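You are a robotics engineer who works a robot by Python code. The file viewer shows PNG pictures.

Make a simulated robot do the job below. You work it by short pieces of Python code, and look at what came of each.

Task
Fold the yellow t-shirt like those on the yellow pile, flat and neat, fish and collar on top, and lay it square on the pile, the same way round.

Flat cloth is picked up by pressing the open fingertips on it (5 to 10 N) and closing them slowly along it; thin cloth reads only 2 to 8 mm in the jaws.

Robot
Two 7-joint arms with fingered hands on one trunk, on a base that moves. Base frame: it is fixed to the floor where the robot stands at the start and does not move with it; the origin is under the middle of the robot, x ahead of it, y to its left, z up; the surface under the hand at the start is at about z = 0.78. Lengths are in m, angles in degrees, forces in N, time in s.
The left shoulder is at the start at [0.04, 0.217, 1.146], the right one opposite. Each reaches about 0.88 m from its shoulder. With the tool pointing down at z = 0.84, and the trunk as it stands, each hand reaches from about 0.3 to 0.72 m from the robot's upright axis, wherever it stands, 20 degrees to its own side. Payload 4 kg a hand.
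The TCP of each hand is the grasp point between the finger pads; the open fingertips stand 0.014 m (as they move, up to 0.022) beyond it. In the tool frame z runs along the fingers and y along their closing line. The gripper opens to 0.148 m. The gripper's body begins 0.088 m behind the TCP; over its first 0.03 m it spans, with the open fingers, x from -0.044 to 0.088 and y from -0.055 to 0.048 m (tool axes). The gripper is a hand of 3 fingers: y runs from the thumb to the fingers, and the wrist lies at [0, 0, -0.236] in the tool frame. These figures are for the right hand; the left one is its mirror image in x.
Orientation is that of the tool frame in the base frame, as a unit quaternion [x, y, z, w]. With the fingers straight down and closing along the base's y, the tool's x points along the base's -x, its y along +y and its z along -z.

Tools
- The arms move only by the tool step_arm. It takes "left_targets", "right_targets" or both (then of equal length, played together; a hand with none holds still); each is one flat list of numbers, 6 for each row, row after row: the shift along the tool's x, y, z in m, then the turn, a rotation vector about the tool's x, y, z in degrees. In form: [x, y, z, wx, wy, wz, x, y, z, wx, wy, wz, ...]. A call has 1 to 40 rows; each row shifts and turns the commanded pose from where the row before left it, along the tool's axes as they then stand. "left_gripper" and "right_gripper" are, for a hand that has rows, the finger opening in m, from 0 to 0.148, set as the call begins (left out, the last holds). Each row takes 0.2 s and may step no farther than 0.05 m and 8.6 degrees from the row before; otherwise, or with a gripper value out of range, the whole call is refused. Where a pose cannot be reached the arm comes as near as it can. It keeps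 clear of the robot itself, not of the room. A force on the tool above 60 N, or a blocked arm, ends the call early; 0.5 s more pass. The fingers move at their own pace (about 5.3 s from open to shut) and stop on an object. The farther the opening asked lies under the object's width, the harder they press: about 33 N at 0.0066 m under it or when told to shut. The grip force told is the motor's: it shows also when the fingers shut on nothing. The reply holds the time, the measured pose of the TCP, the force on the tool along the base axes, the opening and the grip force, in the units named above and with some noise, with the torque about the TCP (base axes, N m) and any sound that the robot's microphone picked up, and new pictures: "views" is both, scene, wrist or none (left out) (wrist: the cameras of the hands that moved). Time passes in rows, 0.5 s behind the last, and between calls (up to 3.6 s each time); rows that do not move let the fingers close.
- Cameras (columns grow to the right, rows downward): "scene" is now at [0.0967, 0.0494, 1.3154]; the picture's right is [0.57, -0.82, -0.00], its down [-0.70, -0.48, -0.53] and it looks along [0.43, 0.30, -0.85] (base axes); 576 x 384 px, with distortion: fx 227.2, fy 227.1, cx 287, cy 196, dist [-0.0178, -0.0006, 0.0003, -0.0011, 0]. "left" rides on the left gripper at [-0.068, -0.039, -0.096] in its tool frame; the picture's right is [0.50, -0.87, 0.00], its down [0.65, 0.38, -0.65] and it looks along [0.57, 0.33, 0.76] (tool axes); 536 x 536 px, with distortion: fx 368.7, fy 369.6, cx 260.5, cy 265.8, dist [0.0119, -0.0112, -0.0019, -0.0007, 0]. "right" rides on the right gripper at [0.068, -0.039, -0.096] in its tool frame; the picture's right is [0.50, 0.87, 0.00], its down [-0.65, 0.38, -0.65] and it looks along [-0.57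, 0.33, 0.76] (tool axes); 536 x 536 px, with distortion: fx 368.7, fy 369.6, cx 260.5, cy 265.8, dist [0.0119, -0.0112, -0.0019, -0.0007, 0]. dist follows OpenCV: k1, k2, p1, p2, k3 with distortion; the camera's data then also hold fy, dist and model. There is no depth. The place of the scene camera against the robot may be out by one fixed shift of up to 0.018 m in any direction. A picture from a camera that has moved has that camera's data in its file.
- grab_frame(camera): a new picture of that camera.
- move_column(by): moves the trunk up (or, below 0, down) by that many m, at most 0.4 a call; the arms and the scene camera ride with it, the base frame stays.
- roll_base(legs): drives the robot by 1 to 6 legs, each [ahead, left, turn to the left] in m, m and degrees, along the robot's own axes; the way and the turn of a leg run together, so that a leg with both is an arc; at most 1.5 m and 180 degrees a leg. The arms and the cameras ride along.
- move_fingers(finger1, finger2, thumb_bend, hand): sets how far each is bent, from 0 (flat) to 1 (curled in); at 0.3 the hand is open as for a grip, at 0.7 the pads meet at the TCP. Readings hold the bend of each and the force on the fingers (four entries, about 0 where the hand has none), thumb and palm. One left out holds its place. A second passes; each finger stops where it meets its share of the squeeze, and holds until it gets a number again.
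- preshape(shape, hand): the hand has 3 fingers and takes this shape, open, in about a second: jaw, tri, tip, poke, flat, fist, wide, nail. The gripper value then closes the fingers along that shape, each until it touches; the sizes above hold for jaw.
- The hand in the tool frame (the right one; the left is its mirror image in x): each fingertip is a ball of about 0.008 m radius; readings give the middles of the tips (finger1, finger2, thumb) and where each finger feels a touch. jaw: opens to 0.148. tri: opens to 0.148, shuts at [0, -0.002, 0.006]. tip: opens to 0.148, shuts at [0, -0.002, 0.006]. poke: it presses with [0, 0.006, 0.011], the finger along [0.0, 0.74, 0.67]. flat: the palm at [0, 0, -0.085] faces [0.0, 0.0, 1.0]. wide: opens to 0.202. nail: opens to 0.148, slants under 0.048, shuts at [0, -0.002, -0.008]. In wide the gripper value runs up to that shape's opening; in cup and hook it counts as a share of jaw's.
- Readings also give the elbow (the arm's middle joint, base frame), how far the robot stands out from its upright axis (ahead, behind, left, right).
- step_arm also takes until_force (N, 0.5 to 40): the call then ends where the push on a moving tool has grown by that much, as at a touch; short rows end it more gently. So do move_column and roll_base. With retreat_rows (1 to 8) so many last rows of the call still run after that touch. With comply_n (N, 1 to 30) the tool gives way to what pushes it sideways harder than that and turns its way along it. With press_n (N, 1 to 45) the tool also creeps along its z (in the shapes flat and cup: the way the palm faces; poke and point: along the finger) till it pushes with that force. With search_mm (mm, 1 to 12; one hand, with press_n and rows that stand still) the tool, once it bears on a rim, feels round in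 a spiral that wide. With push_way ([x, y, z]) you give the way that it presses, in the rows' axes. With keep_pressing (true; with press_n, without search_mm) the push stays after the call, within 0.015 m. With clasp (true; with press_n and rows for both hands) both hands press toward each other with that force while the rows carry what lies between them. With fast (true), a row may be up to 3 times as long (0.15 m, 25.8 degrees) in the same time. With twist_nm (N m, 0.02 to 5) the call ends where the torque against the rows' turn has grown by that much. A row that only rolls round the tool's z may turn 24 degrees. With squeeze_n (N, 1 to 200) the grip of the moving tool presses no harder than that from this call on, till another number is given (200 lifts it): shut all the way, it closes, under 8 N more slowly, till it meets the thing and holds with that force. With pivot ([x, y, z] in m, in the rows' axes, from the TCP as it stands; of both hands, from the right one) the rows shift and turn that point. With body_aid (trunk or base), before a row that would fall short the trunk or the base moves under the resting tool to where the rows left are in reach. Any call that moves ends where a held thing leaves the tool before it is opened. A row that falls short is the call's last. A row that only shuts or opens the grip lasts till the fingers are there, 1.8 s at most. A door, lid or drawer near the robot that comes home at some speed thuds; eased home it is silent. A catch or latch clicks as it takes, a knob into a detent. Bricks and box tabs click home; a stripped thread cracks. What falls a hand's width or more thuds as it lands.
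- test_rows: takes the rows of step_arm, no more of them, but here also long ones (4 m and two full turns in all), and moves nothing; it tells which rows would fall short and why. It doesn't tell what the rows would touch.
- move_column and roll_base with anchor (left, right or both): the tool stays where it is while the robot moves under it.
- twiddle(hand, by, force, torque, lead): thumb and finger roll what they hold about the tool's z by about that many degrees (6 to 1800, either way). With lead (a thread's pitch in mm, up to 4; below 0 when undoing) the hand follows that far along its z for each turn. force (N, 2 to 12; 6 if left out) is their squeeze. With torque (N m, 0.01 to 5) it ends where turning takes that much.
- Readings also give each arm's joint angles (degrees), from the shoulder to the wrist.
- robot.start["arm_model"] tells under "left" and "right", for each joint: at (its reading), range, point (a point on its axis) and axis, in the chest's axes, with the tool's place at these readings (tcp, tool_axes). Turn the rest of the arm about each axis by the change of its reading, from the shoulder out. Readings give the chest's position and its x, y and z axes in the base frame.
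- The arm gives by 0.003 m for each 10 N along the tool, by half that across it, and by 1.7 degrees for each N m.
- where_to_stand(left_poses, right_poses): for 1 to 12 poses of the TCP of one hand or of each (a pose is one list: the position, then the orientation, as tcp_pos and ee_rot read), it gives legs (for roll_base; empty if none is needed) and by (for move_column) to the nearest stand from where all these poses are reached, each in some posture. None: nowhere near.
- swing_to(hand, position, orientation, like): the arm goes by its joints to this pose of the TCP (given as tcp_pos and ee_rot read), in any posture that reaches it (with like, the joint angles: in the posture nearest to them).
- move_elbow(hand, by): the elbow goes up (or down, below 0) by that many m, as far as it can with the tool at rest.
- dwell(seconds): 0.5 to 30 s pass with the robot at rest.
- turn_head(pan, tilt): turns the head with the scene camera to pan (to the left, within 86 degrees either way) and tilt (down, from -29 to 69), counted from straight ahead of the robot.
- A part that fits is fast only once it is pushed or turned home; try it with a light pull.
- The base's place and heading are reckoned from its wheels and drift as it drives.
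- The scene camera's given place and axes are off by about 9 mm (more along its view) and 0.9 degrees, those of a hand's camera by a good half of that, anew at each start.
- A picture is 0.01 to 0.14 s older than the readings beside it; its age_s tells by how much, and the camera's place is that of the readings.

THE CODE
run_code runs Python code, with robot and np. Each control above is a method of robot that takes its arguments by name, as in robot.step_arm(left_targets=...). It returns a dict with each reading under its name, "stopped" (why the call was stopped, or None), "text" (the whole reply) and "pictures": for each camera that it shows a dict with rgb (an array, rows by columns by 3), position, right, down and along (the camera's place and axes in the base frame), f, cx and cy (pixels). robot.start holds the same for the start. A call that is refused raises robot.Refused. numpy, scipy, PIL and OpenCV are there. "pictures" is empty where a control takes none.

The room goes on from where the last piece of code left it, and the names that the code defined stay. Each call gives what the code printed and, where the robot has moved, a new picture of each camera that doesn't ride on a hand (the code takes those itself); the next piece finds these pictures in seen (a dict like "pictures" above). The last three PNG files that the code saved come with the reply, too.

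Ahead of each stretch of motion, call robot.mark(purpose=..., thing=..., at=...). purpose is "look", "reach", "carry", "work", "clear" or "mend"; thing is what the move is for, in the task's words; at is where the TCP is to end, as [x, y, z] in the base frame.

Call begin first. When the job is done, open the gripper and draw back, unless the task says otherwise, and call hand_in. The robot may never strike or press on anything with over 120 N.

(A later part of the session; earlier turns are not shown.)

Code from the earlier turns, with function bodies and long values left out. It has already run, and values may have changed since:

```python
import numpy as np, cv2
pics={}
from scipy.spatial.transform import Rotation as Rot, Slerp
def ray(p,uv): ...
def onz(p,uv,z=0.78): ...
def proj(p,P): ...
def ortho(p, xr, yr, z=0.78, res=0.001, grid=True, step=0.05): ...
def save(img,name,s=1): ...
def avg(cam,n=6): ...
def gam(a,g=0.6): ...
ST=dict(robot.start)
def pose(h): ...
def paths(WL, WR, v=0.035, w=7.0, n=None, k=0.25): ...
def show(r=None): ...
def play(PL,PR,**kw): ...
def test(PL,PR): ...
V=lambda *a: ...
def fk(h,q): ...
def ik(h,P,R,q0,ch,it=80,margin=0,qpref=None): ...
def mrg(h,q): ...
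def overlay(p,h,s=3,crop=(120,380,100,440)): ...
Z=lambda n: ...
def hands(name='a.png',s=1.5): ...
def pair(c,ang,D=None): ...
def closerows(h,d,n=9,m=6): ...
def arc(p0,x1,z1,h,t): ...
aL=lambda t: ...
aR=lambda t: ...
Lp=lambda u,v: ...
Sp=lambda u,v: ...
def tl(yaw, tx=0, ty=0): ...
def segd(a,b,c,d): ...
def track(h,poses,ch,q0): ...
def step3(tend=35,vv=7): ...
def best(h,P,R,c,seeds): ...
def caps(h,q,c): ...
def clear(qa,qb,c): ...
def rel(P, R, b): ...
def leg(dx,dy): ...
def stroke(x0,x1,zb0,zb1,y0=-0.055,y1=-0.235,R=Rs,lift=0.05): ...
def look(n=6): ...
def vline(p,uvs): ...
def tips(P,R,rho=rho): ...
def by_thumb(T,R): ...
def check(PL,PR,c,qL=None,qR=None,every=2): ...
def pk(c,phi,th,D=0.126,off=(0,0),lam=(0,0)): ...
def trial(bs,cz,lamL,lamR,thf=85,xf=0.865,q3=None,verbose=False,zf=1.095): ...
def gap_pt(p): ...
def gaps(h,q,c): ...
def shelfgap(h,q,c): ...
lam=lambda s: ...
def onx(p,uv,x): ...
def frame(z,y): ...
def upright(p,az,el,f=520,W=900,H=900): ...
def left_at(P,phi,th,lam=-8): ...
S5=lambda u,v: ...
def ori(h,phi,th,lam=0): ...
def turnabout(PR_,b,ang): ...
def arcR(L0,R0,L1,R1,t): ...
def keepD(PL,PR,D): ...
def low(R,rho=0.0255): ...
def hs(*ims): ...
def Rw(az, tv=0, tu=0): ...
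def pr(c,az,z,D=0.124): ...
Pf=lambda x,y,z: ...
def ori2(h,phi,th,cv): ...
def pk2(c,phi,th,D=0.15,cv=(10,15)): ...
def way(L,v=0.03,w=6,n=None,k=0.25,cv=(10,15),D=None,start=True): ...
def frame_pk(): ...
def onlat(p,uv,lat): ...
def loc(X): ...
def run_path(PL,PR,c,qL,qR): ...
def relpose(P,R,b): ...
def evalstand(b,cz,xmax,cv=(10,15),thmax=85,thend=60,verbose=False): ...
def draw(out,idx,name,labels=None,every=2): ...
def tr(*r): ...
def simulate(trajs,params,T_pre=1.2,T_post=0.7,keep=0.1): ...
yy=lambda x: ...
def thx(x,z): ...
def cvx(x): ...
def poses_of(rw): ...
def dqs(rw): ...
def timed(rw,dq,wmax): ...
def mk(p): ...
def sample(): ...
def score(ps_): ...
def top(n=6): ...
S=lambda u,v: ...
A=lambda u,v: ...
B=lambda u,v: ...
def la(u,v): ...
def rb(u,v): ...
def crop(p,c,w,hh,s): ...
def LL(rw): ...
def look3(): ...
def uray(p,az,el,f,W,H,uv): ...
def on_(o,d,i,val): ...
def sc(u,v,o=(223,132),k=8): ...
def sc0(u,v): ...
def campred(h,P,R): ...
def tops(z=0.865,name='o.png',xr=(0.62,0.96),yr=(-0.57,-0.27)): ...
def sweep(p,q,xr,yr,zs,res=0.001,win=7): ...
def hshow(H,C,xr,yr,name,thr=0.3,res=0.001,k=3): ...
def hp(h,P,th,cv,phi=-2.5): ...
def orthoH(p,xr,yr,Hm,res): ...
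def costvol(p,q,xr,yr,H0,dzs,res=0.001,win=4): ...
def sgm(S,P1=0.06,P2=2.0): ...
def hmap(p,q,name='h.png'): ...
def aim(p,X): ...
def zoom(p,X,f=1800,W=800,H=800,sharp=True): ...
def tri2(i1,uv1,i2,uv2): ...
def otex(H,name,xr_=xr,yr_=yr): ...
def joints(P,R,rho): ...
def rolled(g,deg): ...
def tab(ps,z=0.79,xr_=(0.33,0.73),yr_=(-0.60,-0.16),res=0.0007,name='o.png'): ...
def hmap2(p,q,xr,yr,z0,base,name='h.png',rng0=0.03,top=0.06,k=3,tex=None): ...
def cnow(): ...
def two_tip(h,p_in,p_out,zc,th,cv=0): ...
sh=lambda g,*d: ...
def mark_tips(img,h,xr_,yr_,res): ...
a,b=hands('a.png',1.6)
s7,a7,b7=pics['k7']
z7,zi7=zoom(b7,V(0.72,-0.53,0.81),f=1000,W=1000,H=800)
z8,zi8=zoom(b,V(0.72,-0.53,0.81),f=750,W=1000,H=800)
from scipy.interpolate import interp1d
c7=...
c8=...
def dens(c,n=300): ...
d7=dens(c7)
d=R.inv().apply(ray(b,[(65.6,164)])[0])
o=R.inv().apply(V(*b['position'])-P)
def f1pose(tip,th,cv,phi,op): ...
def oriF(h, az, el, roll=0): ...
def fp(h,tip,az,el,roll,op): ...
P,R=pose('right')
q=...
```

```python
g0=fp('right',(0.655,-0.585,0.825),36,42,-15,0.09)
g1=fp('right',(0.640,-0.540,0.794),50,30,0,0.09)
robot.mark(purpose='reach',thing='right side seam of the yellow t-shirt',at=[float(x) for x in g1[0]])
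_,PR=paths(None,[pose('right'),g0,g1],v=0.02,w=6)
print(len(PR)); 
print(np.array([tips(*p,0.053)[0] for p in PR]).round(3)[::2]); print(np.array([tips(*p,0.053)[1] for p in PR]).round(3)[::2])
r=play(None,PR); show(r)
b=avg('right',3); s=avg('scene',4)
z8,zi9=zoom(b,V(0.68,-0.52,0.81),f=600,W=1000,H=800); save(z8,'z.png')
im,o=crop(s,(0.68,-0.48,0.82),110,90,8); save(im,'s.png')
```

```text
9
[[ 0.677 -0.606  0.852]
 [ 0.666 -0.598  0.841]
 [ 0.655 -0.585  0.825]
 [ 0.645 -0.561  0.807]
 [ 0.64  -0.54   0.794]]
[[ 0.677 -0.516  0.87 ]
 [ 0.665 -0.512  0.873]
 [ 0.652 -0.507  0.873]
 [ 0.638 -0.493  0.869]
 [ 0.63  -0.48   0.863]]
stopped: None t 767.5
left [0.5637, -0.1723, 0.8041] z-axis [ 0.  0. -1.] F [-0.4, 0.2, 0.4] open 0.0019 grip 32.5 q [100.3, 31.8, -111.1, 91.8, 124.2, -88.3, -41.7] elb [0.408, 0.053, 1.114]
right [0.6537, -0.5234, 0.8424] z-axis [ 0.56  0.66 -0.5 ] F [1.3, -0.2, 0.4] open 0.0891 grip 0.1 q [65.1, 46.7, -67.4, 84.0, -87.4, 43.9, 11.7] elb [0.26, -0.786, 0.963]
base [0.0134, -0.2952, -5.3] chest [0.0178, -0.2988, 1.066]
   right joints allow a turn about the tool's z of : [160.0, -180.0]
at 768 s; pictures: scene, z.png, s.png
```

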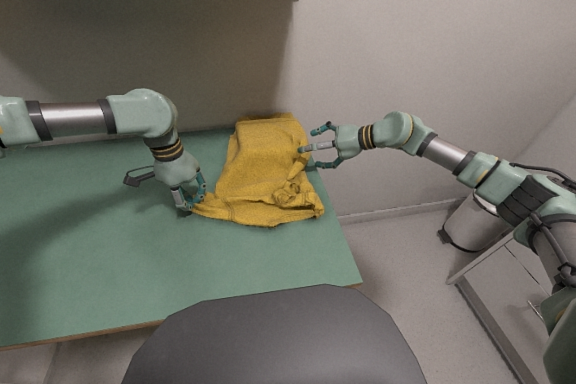

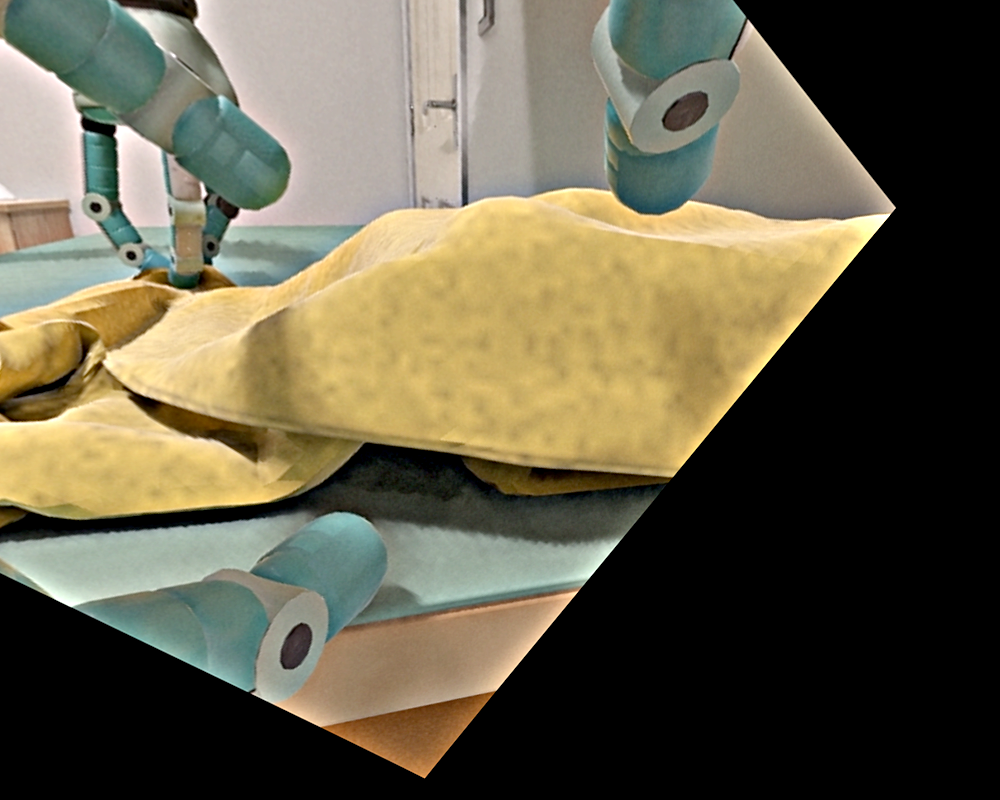

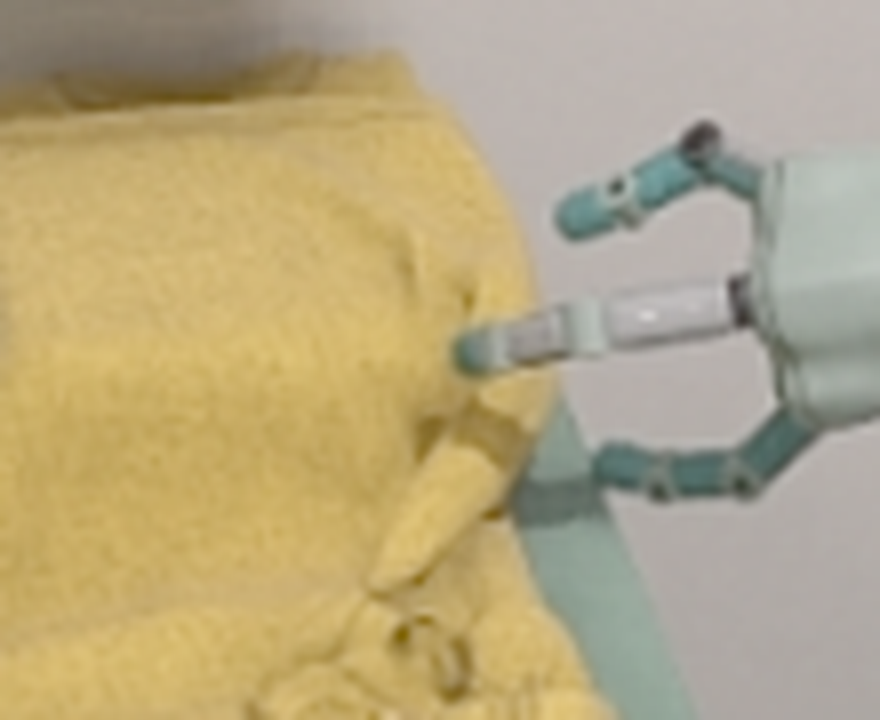

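```python
pics['k9']=(s,a,b)
for uv in [(465,462),(485,487),(510,495),(660,482),(290,497),(365,445),(400,618),(570,590)]:
    o,d=uray(*zi9,uv); print(uv,(o+d*(0.7815-o[2])/d[2]).round(3))
d8=dens(c8)
for uv in [(250,422),(365,443),(440,450),(520,462),(600,469),(670,475)]:
    res=[tri2(zi9,uv,zi8,u) for u in d8]
    k=int(np.argmin([r[1] for r in res]));print(uv,d8[k].round(),res[k])
```

```text
(465, 462) [ 0.679 -0.492  0.782]
(485, 487) [ 0.68  -0.508  0.782]
(510, 495) [ 0.685 -0.515  0.782]
(660, 482) [ 0.725 -0.52   0.782]
(290, 497) [ 0.63  -0.498  0.782]
(365, 445) [ 0.652 -0.47   0.782]
(400, 618) [ 0.65  -0.553  0.782]
(570, 590) [ 0.683 -0.555  0.782]
(250, 422) [137. 396.] (array([ 0.6231, -0.4922,  0.8011]), 0.0002)
(365, 443) [237. 432.] (array([ 0.6492, -0.5121,  0.8   ]), 0.0)
(440, 450) [298. 446.] (array([ 0.6648, -0.5223,  0.8004]), 0.0002)
(520, 462) [365. 458.] (array([ 0.6815, -0.5299,  0.7983]), 0.0001)
(600, 469) [435. 457.] (array([ 0.7002, -0.5331,  0.7951]), 0.0002)
(670, 475) [498. 454.] (array([ 0.7178, -0.5352,  0.7919]), 0.0)
at 768 s; pictures: none, as the robot has not moved
```

```python
g2=fp('right',(0.646,-0.528,0.7912),50,27,0,0.09)
g3=fp('right',(0.659,-0.502,0.7912),50,26,0,0.09)
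robot.mark(purpose='reach',thing='right side seam of the yellow t-shirt',at=[float(x) for x in g3[0]])
_,PR=paths(None,[pose('right'),g2,g3],v=0.008,w=4)
print(len(PR), tips(*g3,0.053).round(3))
r=play(None,PR,until_force=5); show(r)
b=avg('right',3)
z8,zi9=zoom(b,V(0.68,-0.50,0.81),f=600,W=1000,H=800); save(z8,'z.png')
print(tips(*pose('right'),0.053).round(4))
```

```text
6 [[ 0.659 -0.502  0.791]
 [ 0.646 -0.446  0.863]
 [ 0.717 -0.505  0.863]]
stopped: None t 770.1
left [0.5637, -0.1721, 0.804] z-axis [ 0.  0. -1.] F [-0.1, -0.1, 0.3] open 0.0019 grip 33.1 q [100.3, 31.8, -111.1, 91.8, 124.2, -88.3, -41.7] elb [0.408, 0.053, 1.114]
right [0.6712, -0.4884, 0.8417] z-axis [ 0.58  0.69 -0.44] F [1.7, -0.6, 0.2] open 0.0891 grip 0.1 q [63.6, 42.1, -66.3, 81.8, -87.2, 39.7, 12.3] elb [0.276, -0.765, 0.949]
base [0.0134, -0.2952, -5.3] chest [0.0179, -0.2986, 1.066]
   right joints allow a turn about the tool's z of : [260.0, -180.0]
[[ 0.6597 -0.5024  0.7915]
 [ 0.6469 -0.4458  0.8627]
 [ 0.7173 -0.5047  0.8629]]
at 770 s; pictures: scene, z.png
```

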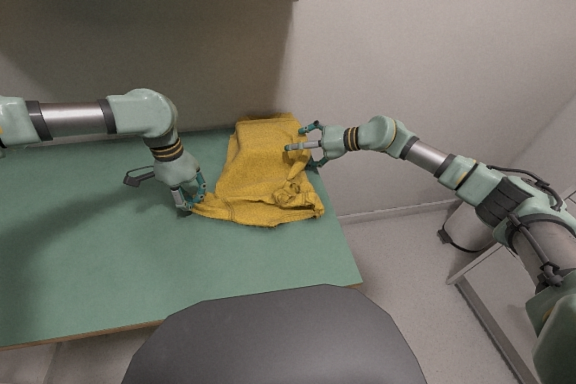

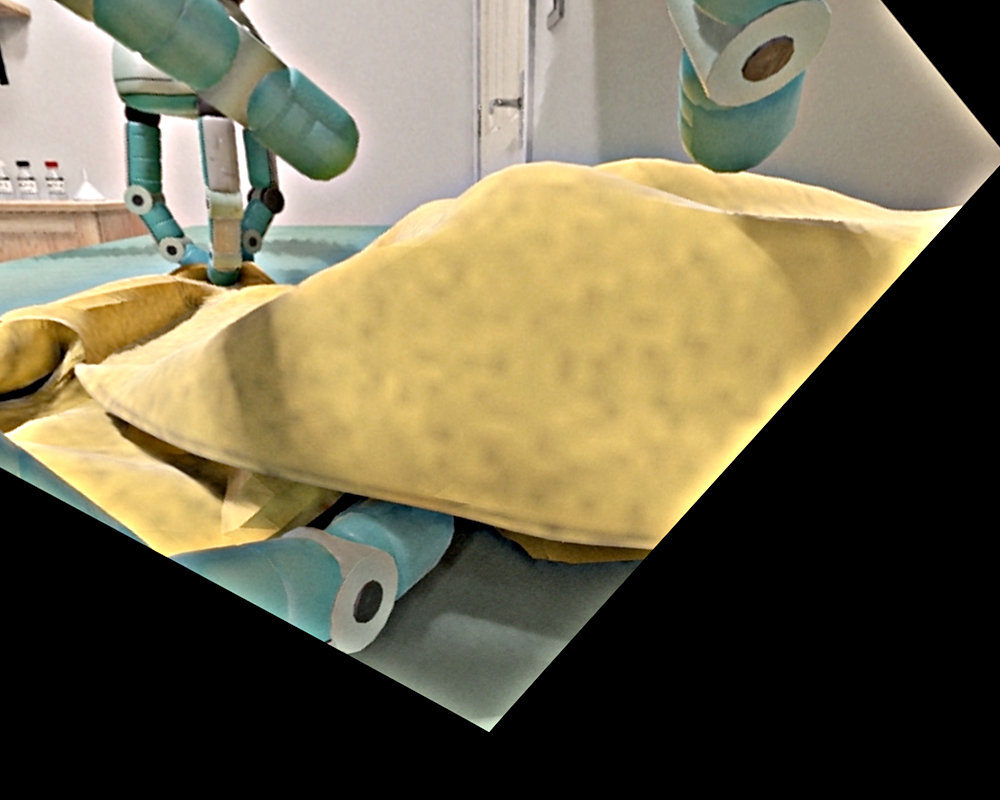

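```python
g4=fp('right',(0.661,-0.507,0.810),50,21,0,0.09)
g5=fp('right',(0.668,-0.520,0.832),48,18,0,0.09)
robot.mark(purpose='work',thing='right side of the yellow t-shirt',at=[float(x) for x in g5[0]])
_,PR=paths(None,[pose('right'),g4,g5],v=0.01,w=4)
test(None,PR)
r=play(None,PR); show(r)
b=avg('right',3); s=avg('scene',4)
z8,zi9=zoom(b,V(0.69,-0.50,0.84),f=600,W=1000,H=800); save(z8,'z.png')
im,o=crop(s,(0.70,-0.48,0.82),110,90,8); save(im,'s.png')
print(tips(*pose('right'),0.053).round(4))
```

```text
every row is in reach
stopped: None t 772.3
left [0.5636, -0.1722, 0.8041] z-axis [ 0.  0. -1.] F [-0.1, -0.1, 0.2] open 0.0019 grip 32.9 q [100.3, 31.8, -111.1, 91.8, 124.2, -88.3, -41.7] elb [0.408, 0.053, 1.114]
right [0.6741, -0.5126, 0.8838] z-axis [ 0.64  0.71 -0.31] F [1.1, 0.1, 0.4] open 0.0891 grip 0.0 q [59.9, 44.6, -58.6, 83.3, -80.0, 36.9, 6.7] elb [0.258, -0.777, 0.941]
base [0.0134, -0.2952, -5.3] chest [0.0178, -0.2988, 1.066]
   right joints allow a turn about the tool's z of : [260.0, -170.0]
[[ 0.667  -0.5203  0.8315]
 [ 0.6492 -0.4717  0.9073]
 [ 0.7175 -0.5331  0.9071]]
at 773 s; pictures: scene, z.png, s.png
```

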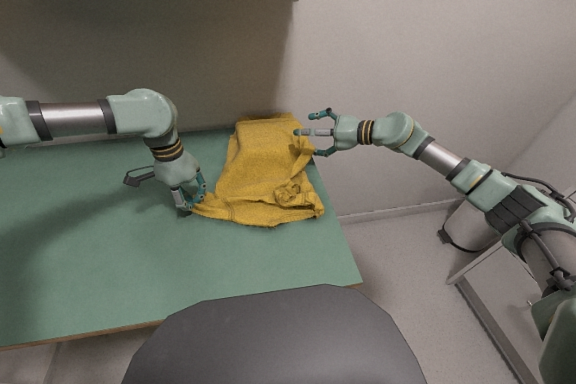

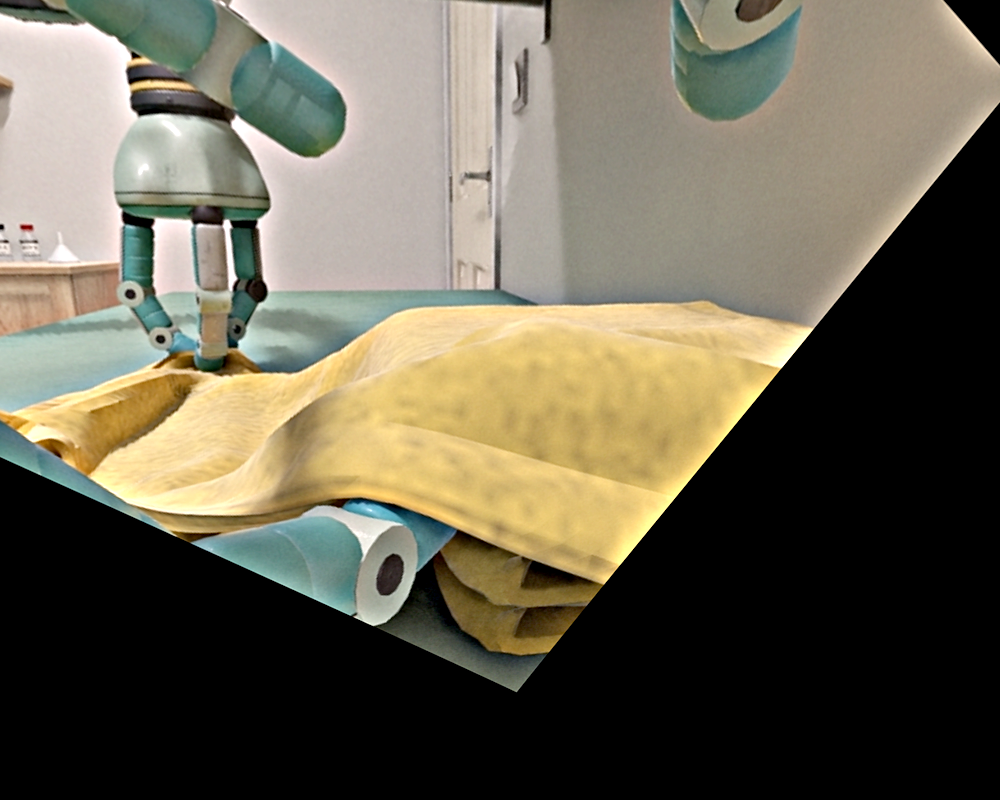

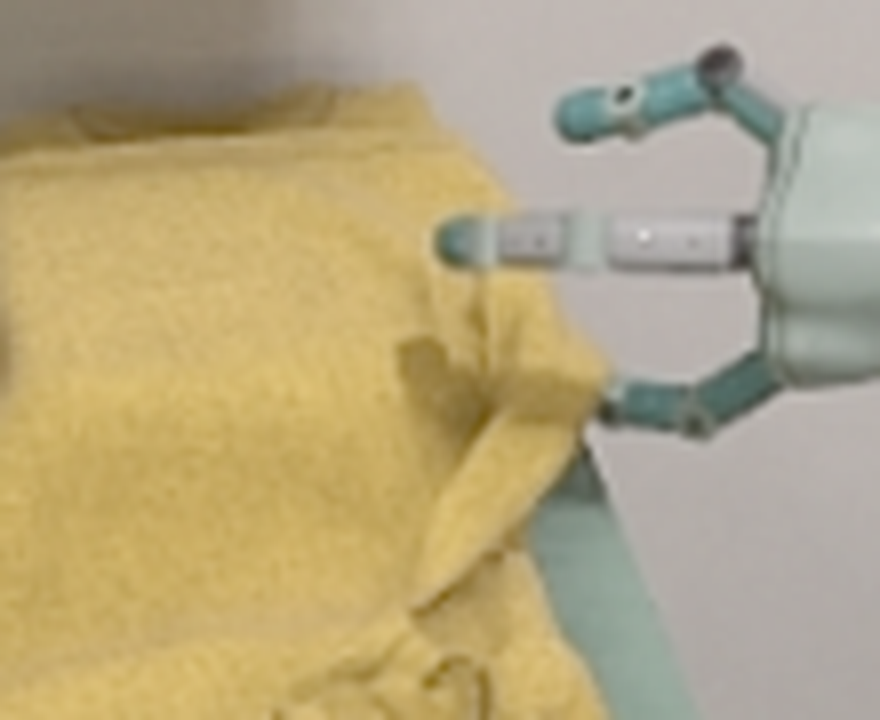

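```python
g6=fp('right',(0.680,-0.531,0.834),46,18,0,0.09)
g7=fp('right',(0.745,-0.536,0.835),42,18,0,0.09)
robot.mark(purpose='work',thing='right side of the yellow t-shirt',at=[float(x) for x in g7[0]])
_,PR=paths(None,[pose('right'),g6,g7],v=0.01,w=4)
test(None,PR)
r=play(None,PR); show(r)
b=avg('right',3); s=avg('scene',4)
z8,zi9=zoom(b,V(0.76,-0.50,0.84),f=600,W=1000,H=800); save(z8,'z.png')
im,o=crop(s,(0.72,-0.48,0.82),110,90,8); save(im,'s.png')
print(tips(*pose('right'),0.053).round(4))
```

```text
every row is in reach
stopped: None t 775.6
left [0.5637, -0.1721, 0.8041] z-axis [ 0.  0. -1.] F [0.0, 0.1, 0.2] open 0.0019 grip 32.9 q [100.3, 31.8, -111.1, 91.9, 124.2, -88.3, -41.6] elb [0.408, 0.053, 1.114]
right [0.7532, -0.5289, 0.8876] z-axis [ 0.71  0.64 -0.31] F [1.0, 0.3, 0.9] open 0.0891 grip 0.0 q [65.3, 34.6, -57.7, 62.9, -78.9, 40.3, -0.7] elb [0.307, -0.729, 0.95]
base [0.0134, -0.2952, -5.3] chest [0.0181, -0.2987, 1.066]
   right joints allow a turn about the tool's z of : [250.0, -170.0]
[[ 0.7453 -0.5358  0.8353]
 [ 0.7327 -0.4857  0.9112]
 [ 0.7943 -0.5537  0.9108]]
at 776 s; pictures: scene, z.png, s.png
```

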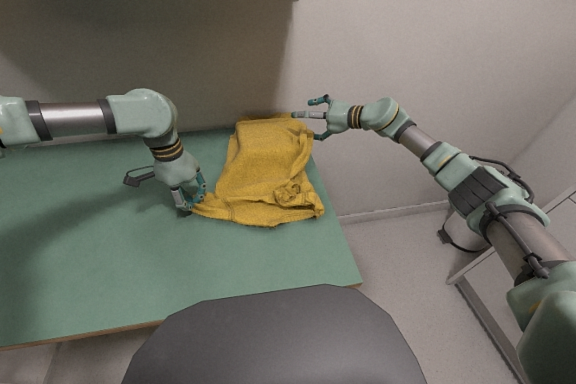

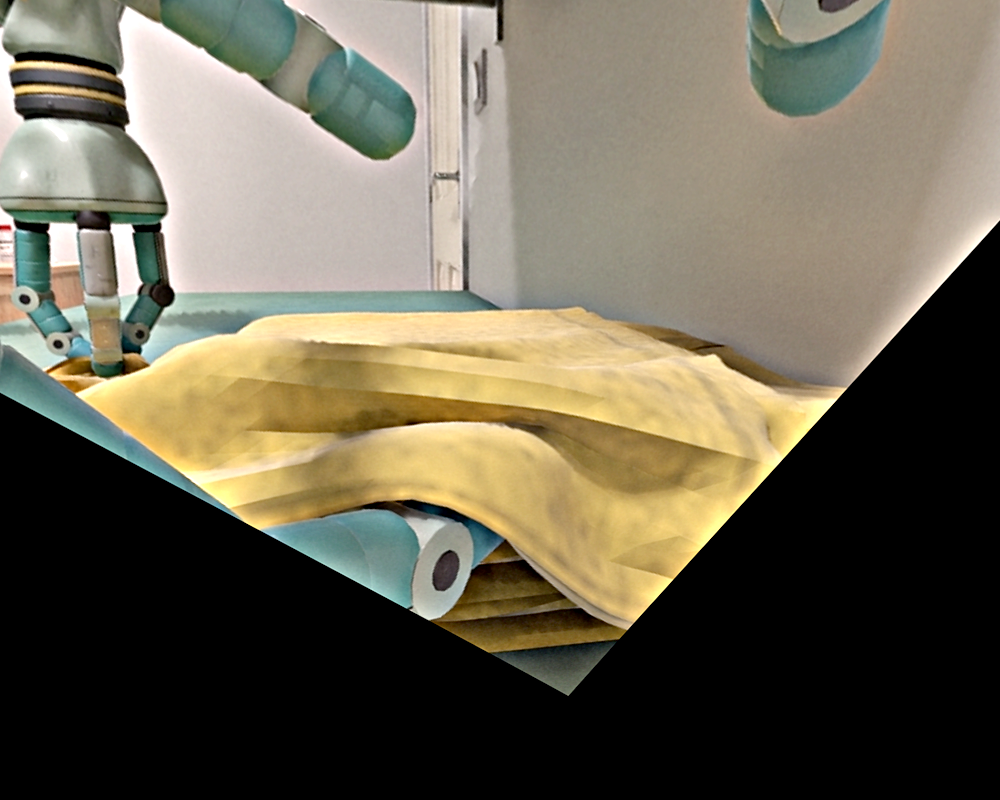

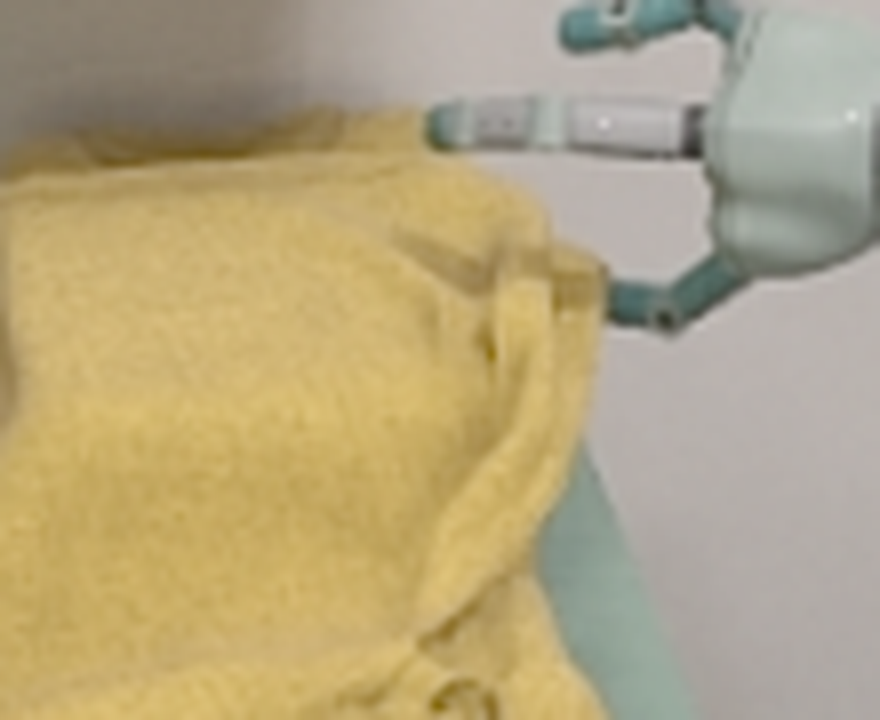

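```python
g8=fp('right',(0.785,-0.541,0.843),36,18,0,0.09)
robot.mark(purpose='work',thing='right side of the yellow t-shirt',at=[float(x) for x in g8[0]])
_,PR=paths(None,[pose('right'),g8],v=0.01,w=4)
test(None,PR)
r=play(None,PR); show(r)
b=avg('right',3); s=avg('scene',4)
z8,zi9=zoom(b,V(0.80,-0.52,0.84),f=600,W=1000,H=800); save(z8,'z.png')
im,o=crop(s,(0.72,-0.48,0.82),110,90,8); save(im,'s.png')
print(tips(*pose('right'),0.053).round(4))
```

```text
every row is in reach
stopped: None t 778.5
left [0.5637, -0.172, 0.8041] z-axis [-0.  0. -1.] F [0.0, 0.0, 0.4] open 0.0019 grip 33.0 q [100.3, 31.8, -111.1, 91.9, 124.2, -88.3, -41.6] elb [0.408, 0.053, 1.114]
right [0.7936, -0.5351, 0.8954] z-axis [ 0.77  0.56 -0.31] F [1.3, -0.1, 0.4] open 0.0891 grip 0.1 q [69.0, 29.8, -59.3, 54.6, -81.7, 36.5, 3.8] elb [0.33, -0.704, 0.963]
base [0.0134, -0.2952, -5.3] chest [0.0182, -0.2986, 1.066]
   right joints allow a turn about the tool's z of : [240.0, -170.0]
[[ 0.785  -0.5414  0.8431]
 [ 0.778  -0.4898  0.9187]
 [ 0.8318 -0.5641  0.9188]]
at 779 s; pictures: scene, z.png, s.png
```

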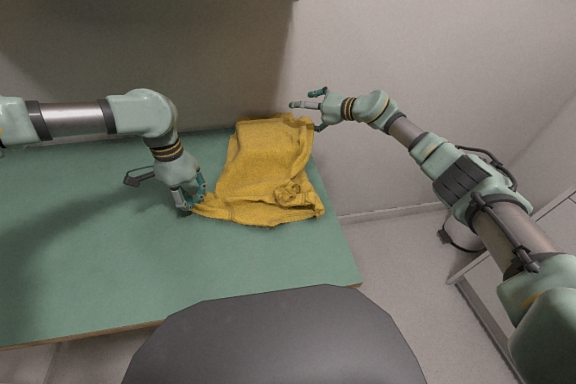

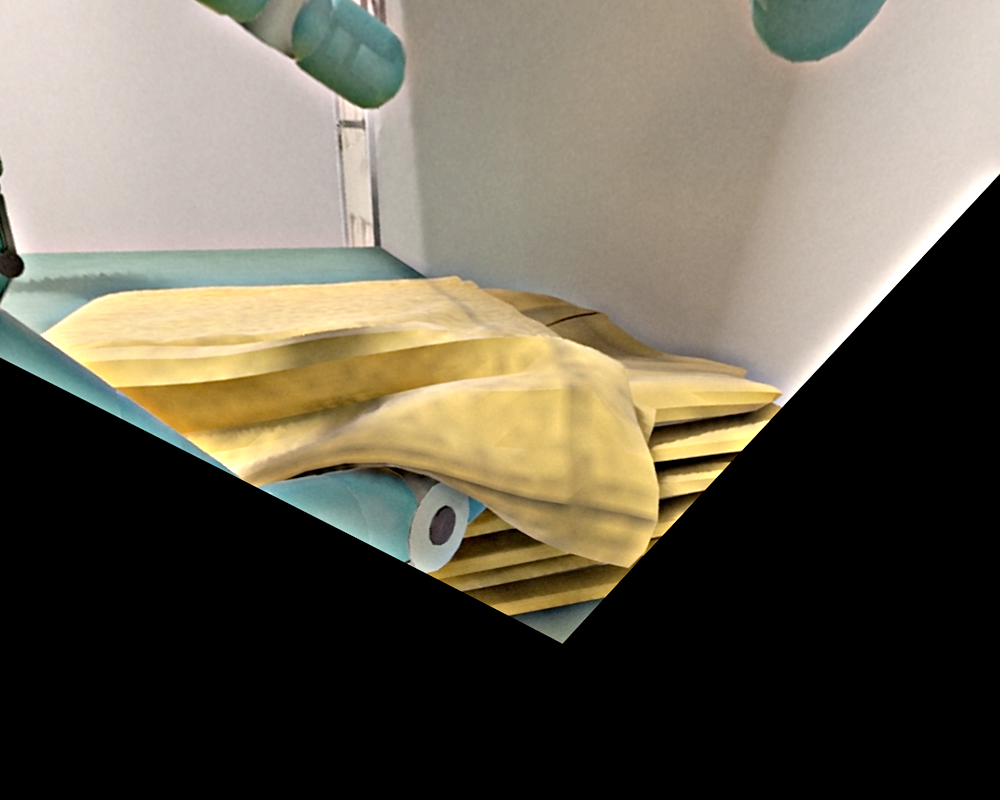

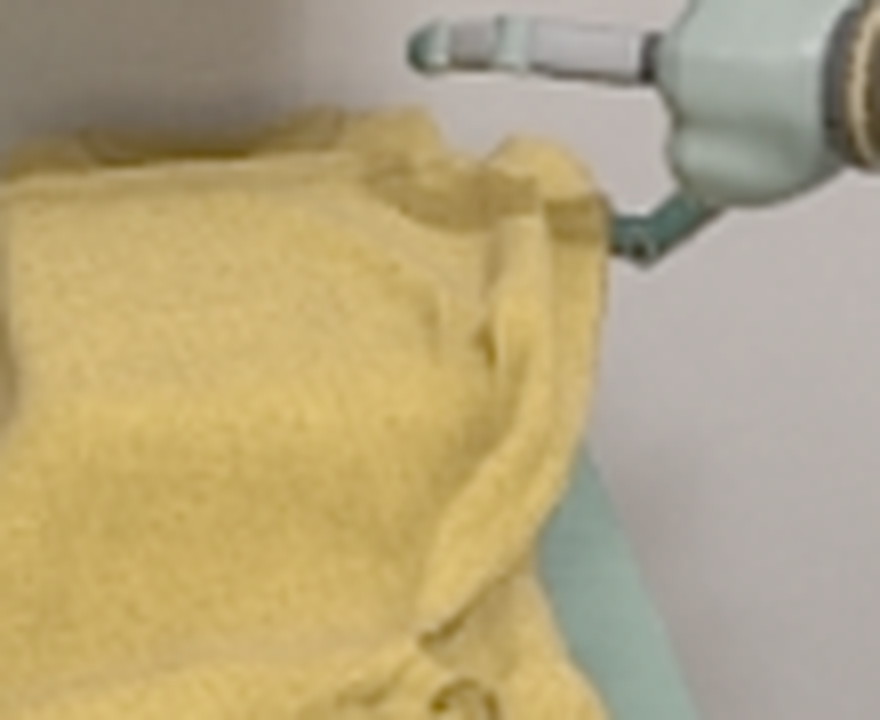

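```python
pics['k10']=(s,a,b)
def uproj(zi,X):
    p,az,el,f,W,H=zi
    a_=V(np.cos(np.radians(el))*np.cos(np.radians(az)),np.cos(np.radians(el))*np.sin(np.radians(az)),np.sin(np.radians(el)))
    rt=np.cross(a_,[0,0,1]);rt/=np.linalg.norm(rt);dn=np.cross(a_,rt)
    D=np.atleast_2d(X)-V(*p['position'])
    return np.c_[D@rt/(D@a_)*f+W/2,D@dn/(D@a_)*f+H/2]
T=tips(*pose('right'),0.053)
print(uproj(zi9,T).round(), b['position'])
for uv in [(630,568),(655,480),(625,370),(560,340),(570,505),(480,500),(400,465)]:
    o_,d=uray(*zi9,uv)
    print(uv,[(o_+d*t).round(3).tolist() for t in (0.085,0.10,0.115,0.13)])
for uv in [(600,200),(575,155),(530,135),(490,160),(607,230),(600,320),(470,175)]:
    u=np.array(uv)/8+np.array(o)-0.44
    print(uv,[onz(s,[u],z)[0].round(3).tolist() for z in (0.845,0.865)])
print((proj(s,T)-np.array(o)+0.44)*8)
```

```text
[[470. 426.]
 [366.  57.]
 [789. -11.]] [ 0.7488 -0.6505  0.8883]
(630, 568) [[0.79, -0.593, 0.841], [0.797, -0.583, 0.833], [0.804, -0.573, 0.824], [0.812, -0.563, 0.816]]
(655, 480) [[0.795, -0.59, 0.851], [0.804, -0.579, 0.845], [0.812, -0.568, 0.838], [0.82, -0.557, 0.832]]
(625, 370) [[0.794, -0.582, 0.865], [0.802, -0.57, 0.861], [0.81, -0.558, 0.857], [0.818, -0.546, 0.853]]
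(560, 340) [[0.787, -0.577, 0.869], [0.793, -0.564, 0.865], [0.8, -0.551, 0.862], [0.807, -0.538, 0.859]]
(570, 505) [[0.785, -0.585, 0.847], [0.791, -0.574, 0.84], [0.798, -0.562, 0.833], [0.804, -0.551, 0.826]]
(480, 500) [[0.773, -0.58, 0.848], [0.778, -0.568, 0.841], [0.782, -0.555, 0.834], [0.787, -0.543, 0.826]]
(400, 465) [[0.764, -0.575, 0.853], [0.766, -0.561, 0.846], [0.769, -0.548, 0.84], [0.771, -0.535, 0.834]]
(600, 200) [[0.784, -0.563, 0.845], [0.753, -0.551, 0.865]]
(575, 155) [[0.822, -0.564, 0.845], [0.788, -0.552, 0.865]]
(530, 135) [[0.843, -0.549, 0.845], [0.808, -0.538, 0.865]]
(490, 160) [[0.826, -0.527, 0.845], [0.792, -0.517, 0.865]]
(607, 230) [[0.762, -0.559, 0.845], [0.731, -0.547, 0.865]]
(600, 320) [[0.701, -0.537, 0.845], [0.673, -0.526, 0.865]]
(470, 175) [[0.816, -0.515, 0.845], [0.783, -0.506, 0.865]]
[[549.59935761 209.5859014 ]
 [436.96005889  57.8216006 ]
 [582.32647    -23.76078207]]
at 779 s; pictures: none, as the robot has not moved
```

```python
PR=[]
n=16
for i in range(1,n+1):
    f=i/n
    PR.append(fp('right',V(0.785,-0.541,0.843)*(1-f)+V(0.792,-0.544,0.858)*f,36,18+4*f,0,0.089*(1-f)))
PR+= [PR[-1]]*4
robot.mark(purpose='reach',thing='right hem corner of the yellow t-shirt',at=[float(x) for x in PR[-1][0]])
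r=play(None,PR,right_gripper=0.0); show(r)
b=avg('right',3); s=avg('scene',4)
z8,zi9=zoom(b,V(0.80,-0.53,0.85),f=700,W=1000,H=800); save(z8,'z.png')
im,o=crop(s,(0.72,-0.44,0.82),130,110,7); save(im,'s.png'); print(o)
print(ST['right_fingertips'],ST['right_bend'])
```

```text
stopped: None t 783.2
left [0.5637, -0.172, 0.8041] z-axis [-0.  0. -1.] F [0.0, -0.4, 0.0] open 0.0019 grip 32.7 q [100.3, 31.8, -111.1, 91.9, 124.2, -88.3, -41.6] elb [0.408, 0.053, 1.114]
right [0.7905, -0.547, 0.8677] z-axis [ 0.75  0.55 -0.38] F [1.0, 0.2, 0.7] open 0.0 grip 33.5 q [69.1, 29.7, -61.0, 51.4, -82.0, 39.6, 1.5] elb [0.331, -0.703, 0.963]
base [0.0134, -0.2952, -5.3] chest [0.0182, -0.2986, 1.066]
   left_mean force : [-0.07, -0.01, 0.26]
   right_mean force : [1.0, 0.19, 0.77]
   right joints allow a turn about the tool's z of : [240.0, -170.0]
(215, 90)
[[0.0065, 0.006, 0.0076], [-0.0055, -0.0002, 0.0058], [0.0002, -0.0073, 0.0069]] [0.69, 0.71, 0.7]
at 784 s; pictures: scene, z.png, s.png
```

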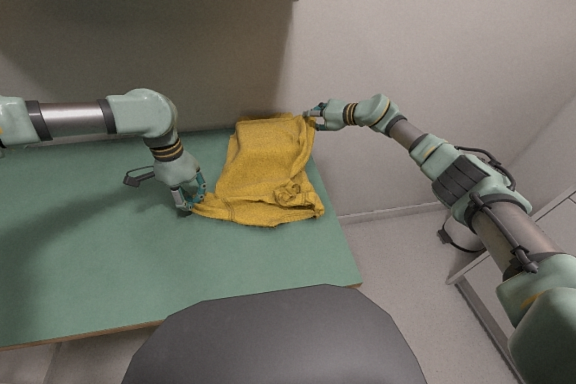

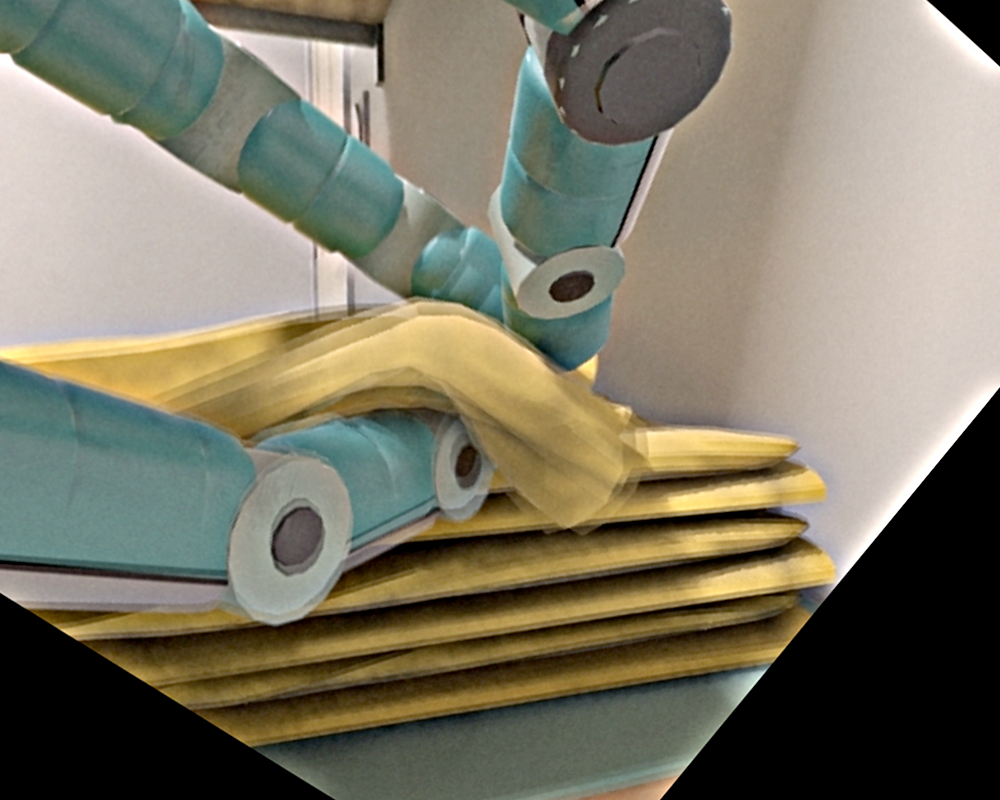

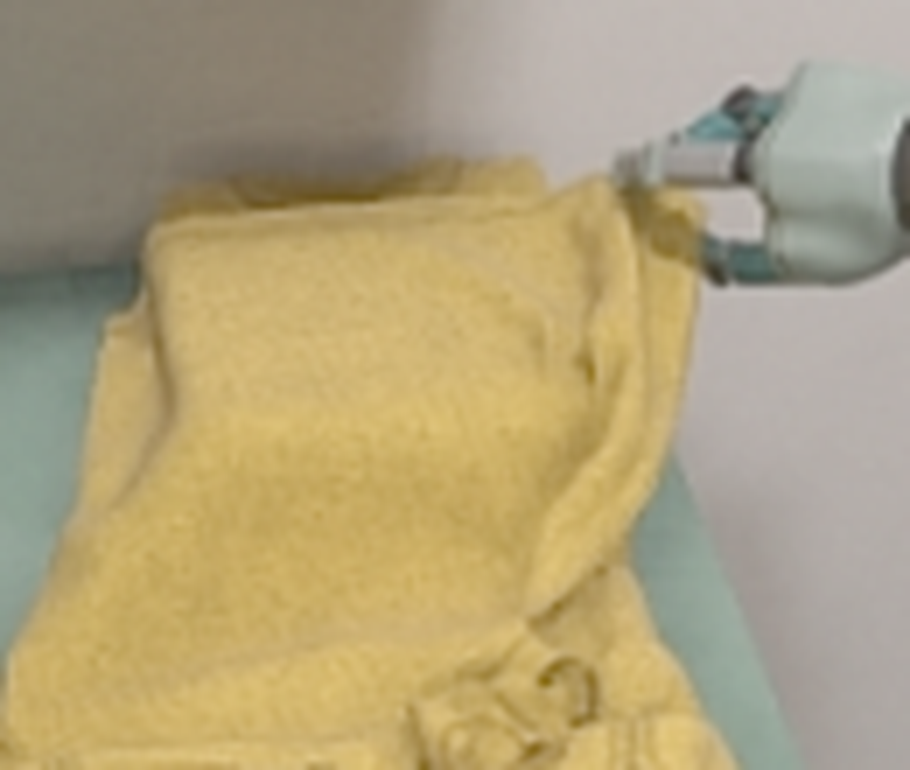

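```python
for nm,uv,z in [('hemL',(160,225),0.848),('hemM',(330,212),0.848),('hemR',(520,205),0.848),('pile shL',(165,197),0.835),('pile shR',(540,160),0.835),('neckL',(225,175),0.835),('neckR',(440,158),0.835),('left hem corner',(107,320),0.785),('left seam',(75,520),0.785),('left seam',(8,660),0.785),('left top edge',(172,410),0.848),('left top edge',(150,260),0.848)]:
    u=np.array(uv)/7+np.array(o)-0.43
    print(nm,onz(s,[u],z)[0].round(3))
q=ST['right_joint angles']
W=[pose('right'),(V(0.83,-0.56,0.872),oriF('right',26,22,-10)),(V(0.865,-0.555,0.878),oriF('right',16,22,-25)),(V(0.872,-0.52,0.897),oriF('right',10,25,-65)),(V(0.874,-0.468,0.876),oriF('right',6,27,-105))]
for g in W[1:]:
    q,e,_=ik('right',*g,q,cnow(),margin=2);print(g[0],'e %.3f'%e,q.round(),'cam',(g[0]+g[1].apply([0.068,-0.039,-0.096])).round(3),'shelf %.3f'%shelfgap('right',q,cnow()))
_,PR=paths(None,W,v=0.012,w=6);print(len(PR));test(None,PR)
```

```text
hemL [ 0.848 -0.319  0.848]
hemM [ 0.841 -0.4    0.848]
hemR [ 0.827 -0.491  0.848]
pile shL [ 0.898 -0.323  0.835]
pile shR [ 0.891 -0.518  0.835]
neckL [ 0.913 -0.356  0.835]
neckR [ 0.904 -0.467  0.835]
left hem corner [ 0.872 -0.284  0.785]
left seam [ 0.715 -0.259  0.785]
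left seam [ 0.632 -0.228  0.785]
left top edge [ 0.699 -0.311  0.848]
left top edge [ 0.818 -0.312  0.848]
[ 0.83  -0.56   0.872] e 0.000 [ 72.  23. -63.  40. -86.  33.   0.] cam [ 0.773 -0.67   0.883] shelf 0.185
[ 0.865 -0.555  0.878] e 0.000 [ 76.  15. -68.  29. -94.  24.   2.] cam [ 0.798 -0.655  0.907] shelf 0.165
[ 0.872 -0.52   0.897] e 0.000 [  83.   13.  -87.   33. -115.   24.    4.] cam [ 0.816 -0.595  0.978] shelf 0.126
[ 0.874 -0.468  0.876] e 0.000 [  84.    4. -100.   28. -123.   24.  -14.] cam [ 0.825 -0.494  0.987] shelf 0.142
24
every row is in reach
at 787 s; pictures: scene
```

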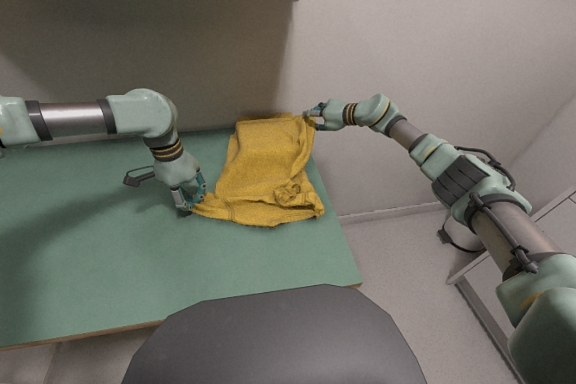

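```python
s=avg('scene',8)
im=ortho(s,(0.38,0.92),(-0.60,-0.10),z=0.79,res=0.0006,step=0.05)
save(gam(np.array(im)),'o.png')
a=avg('left',3)
z1,zl=zoom(a,V(0.54,-0.33,0.79),f=800,W=1000,H=800); save(z1,'z.png')
print(a['position'])
```

```text
[ 0.5377 -0.099   0.9007]
at 787 s; pictures: o.png, z.png
```

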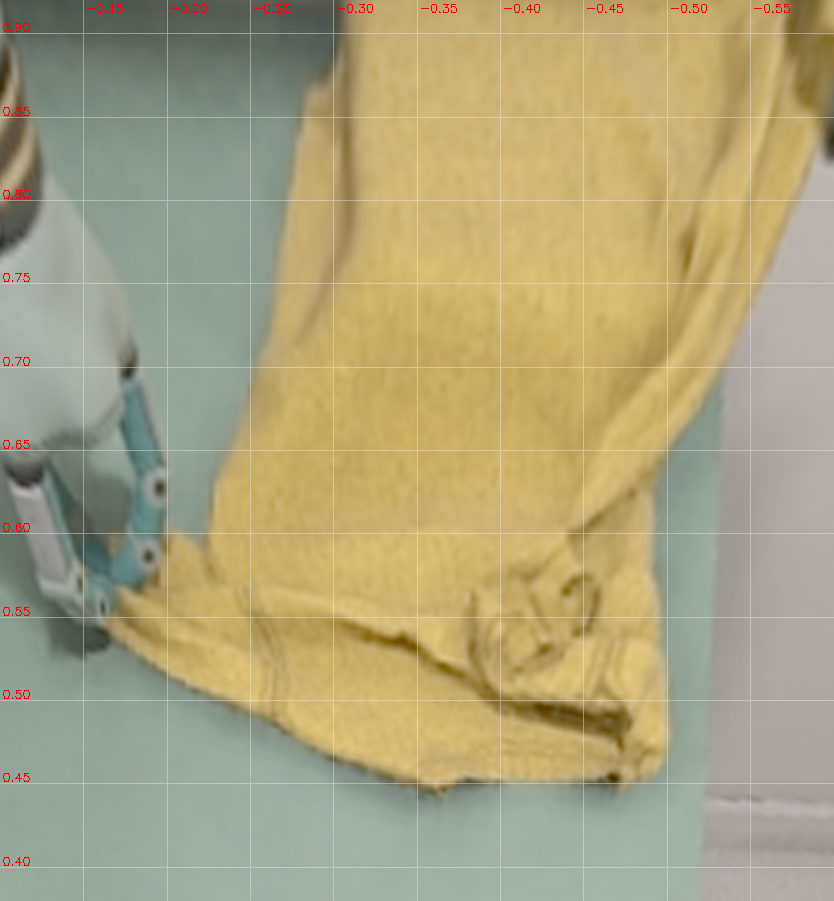

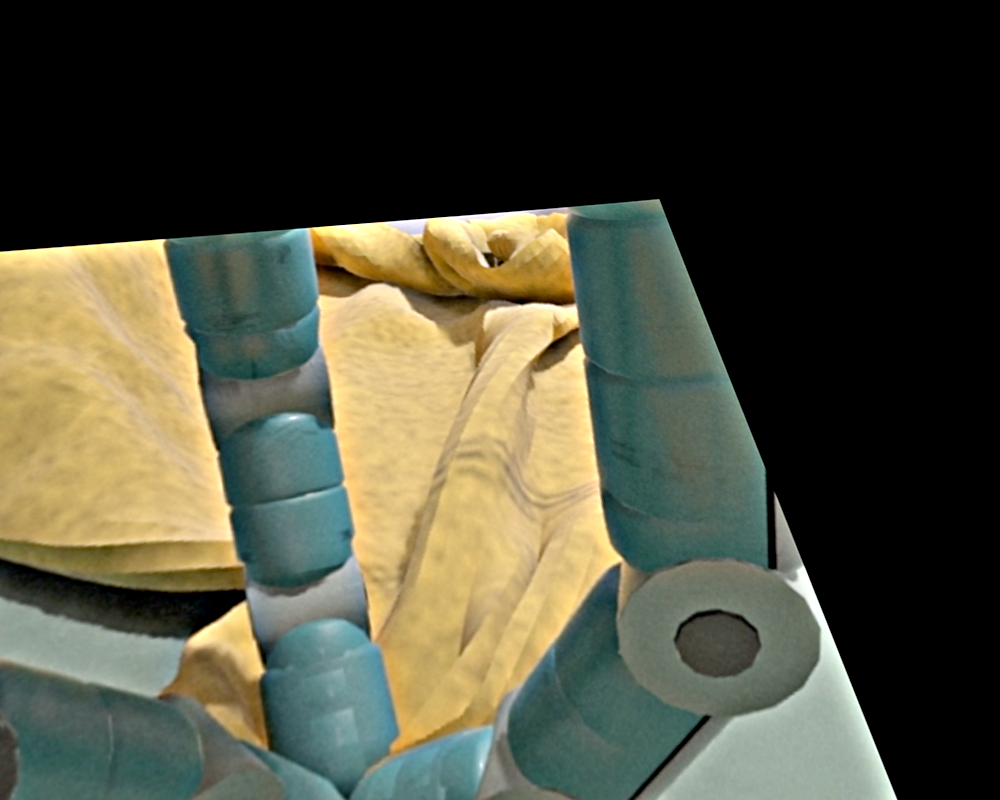

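```python
W=[pose('left'),hp('left',(0.568,-0.245,0.866),0,0,45),hp('left',(0.573,-0.322,0.922),0,0,40),hp('left',(0.578,-0.392,0.880),0,0,35),hp('left',(0.583,-0.452,0.838),0,0,30)]
PL,_=paths(W,None,v=0.018,w=6)
print(len(PL)); test(PL,None)
check(PL,[pose('right')]*len(PL),cnow(),None,None,4)
robot.mark(purpose='work',thing='left sleeve of the yellow t-shirt',at=[0.583,-0.452,0.838])
r=play(PL,None); show(r)
s=avg('scene',6); im,o=crop(s,(0.65,-0.40,0.82),150,140,6); save(im,'s.png')
a,b=hands('a.png',1.5)
```

```text
24
every row is in reach
0 [ 0.677 -0.362  0.838] e 0.000 0.000 shelf 0.134 0.200 arm 0.303 [ 100   31 -111   90  125  -89  -43] [ 69  28 -60  48 -81  41  -1]
4 [ 0.678 -0.378  0.852] e 0.000 0.000 shelf 0.106 0.200 arm 0.300 [ 103   26 -110   88  129  -91  -42] [ 69  28 -60  48 -81  41  -1]
8 [ 0.68  -0.406  0.875] e 0.000 0.000 shelf 0.064 0.200 arm 0.254 [ 106   19 -108   81  136  -96  -43] [ 69  28 -60  48 -81  41  -1]
12 [ 0.682 -0.434  0.895] e 0.000 0.000 shelf 0.031 0.200 arm 0.210 [ 109    9 -106   71  143 -101  -46] [ 69  28 -60  48 -81  41  -1]
16 [ 0.684 -0.465  0.877] e 0.000 0.000 shelf 0.053 0.200 arm 0.151 [ 103    0 -105   60  140 -101  -50] [ 69  28 -60  48 -81  41  -1]
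20 [ 0.686 -0.49   0.86 ] e 0.000 0.000 shelf 0.081 0.200 arm 0.105 [  98  -10 -105   46  138 -101  -58] [ 69  28 -60  48 -81  41  -1]
23 [ 0.687 -0.5    0.853] e 0.000 0.000 shelf 0.084 0.200 arm 0.089 [  95  -14 -104   38  137 -102  -62] [ 69  28 -60  48 -81  41  -1]
stopped: None t 793.1
left [0.5825, -0.4517, 0.8381] z-axis [ 0.  0. -1.] F [0.1, 0.9, 0.2] open 0.0019 grip 33.6 q [96.0, -12.9, -103.2, 42.6, 135.7, -101.8, -59.0] elb [0.409, -0.227, 1.097]
right [0.7905, -0.5476, 0.8675] z-axis [ 0.75  0.54 -0.38] F [1.1, 0.6, 0.1] open 0.0 grip 32.9 q [69.1, 29.6, -61.1, 51.5, -82.1, 39.5, 1.7] elb [0.331, -0.703, 0.963]
base [0.0134, -0.2952, -5.3] chest [0.0183, -0.3, 1.0663]
   left joints allow a turn about the tool's z of : [120.0, -240.0]
at 794 s; pictures: scene, s.png, a.png
```

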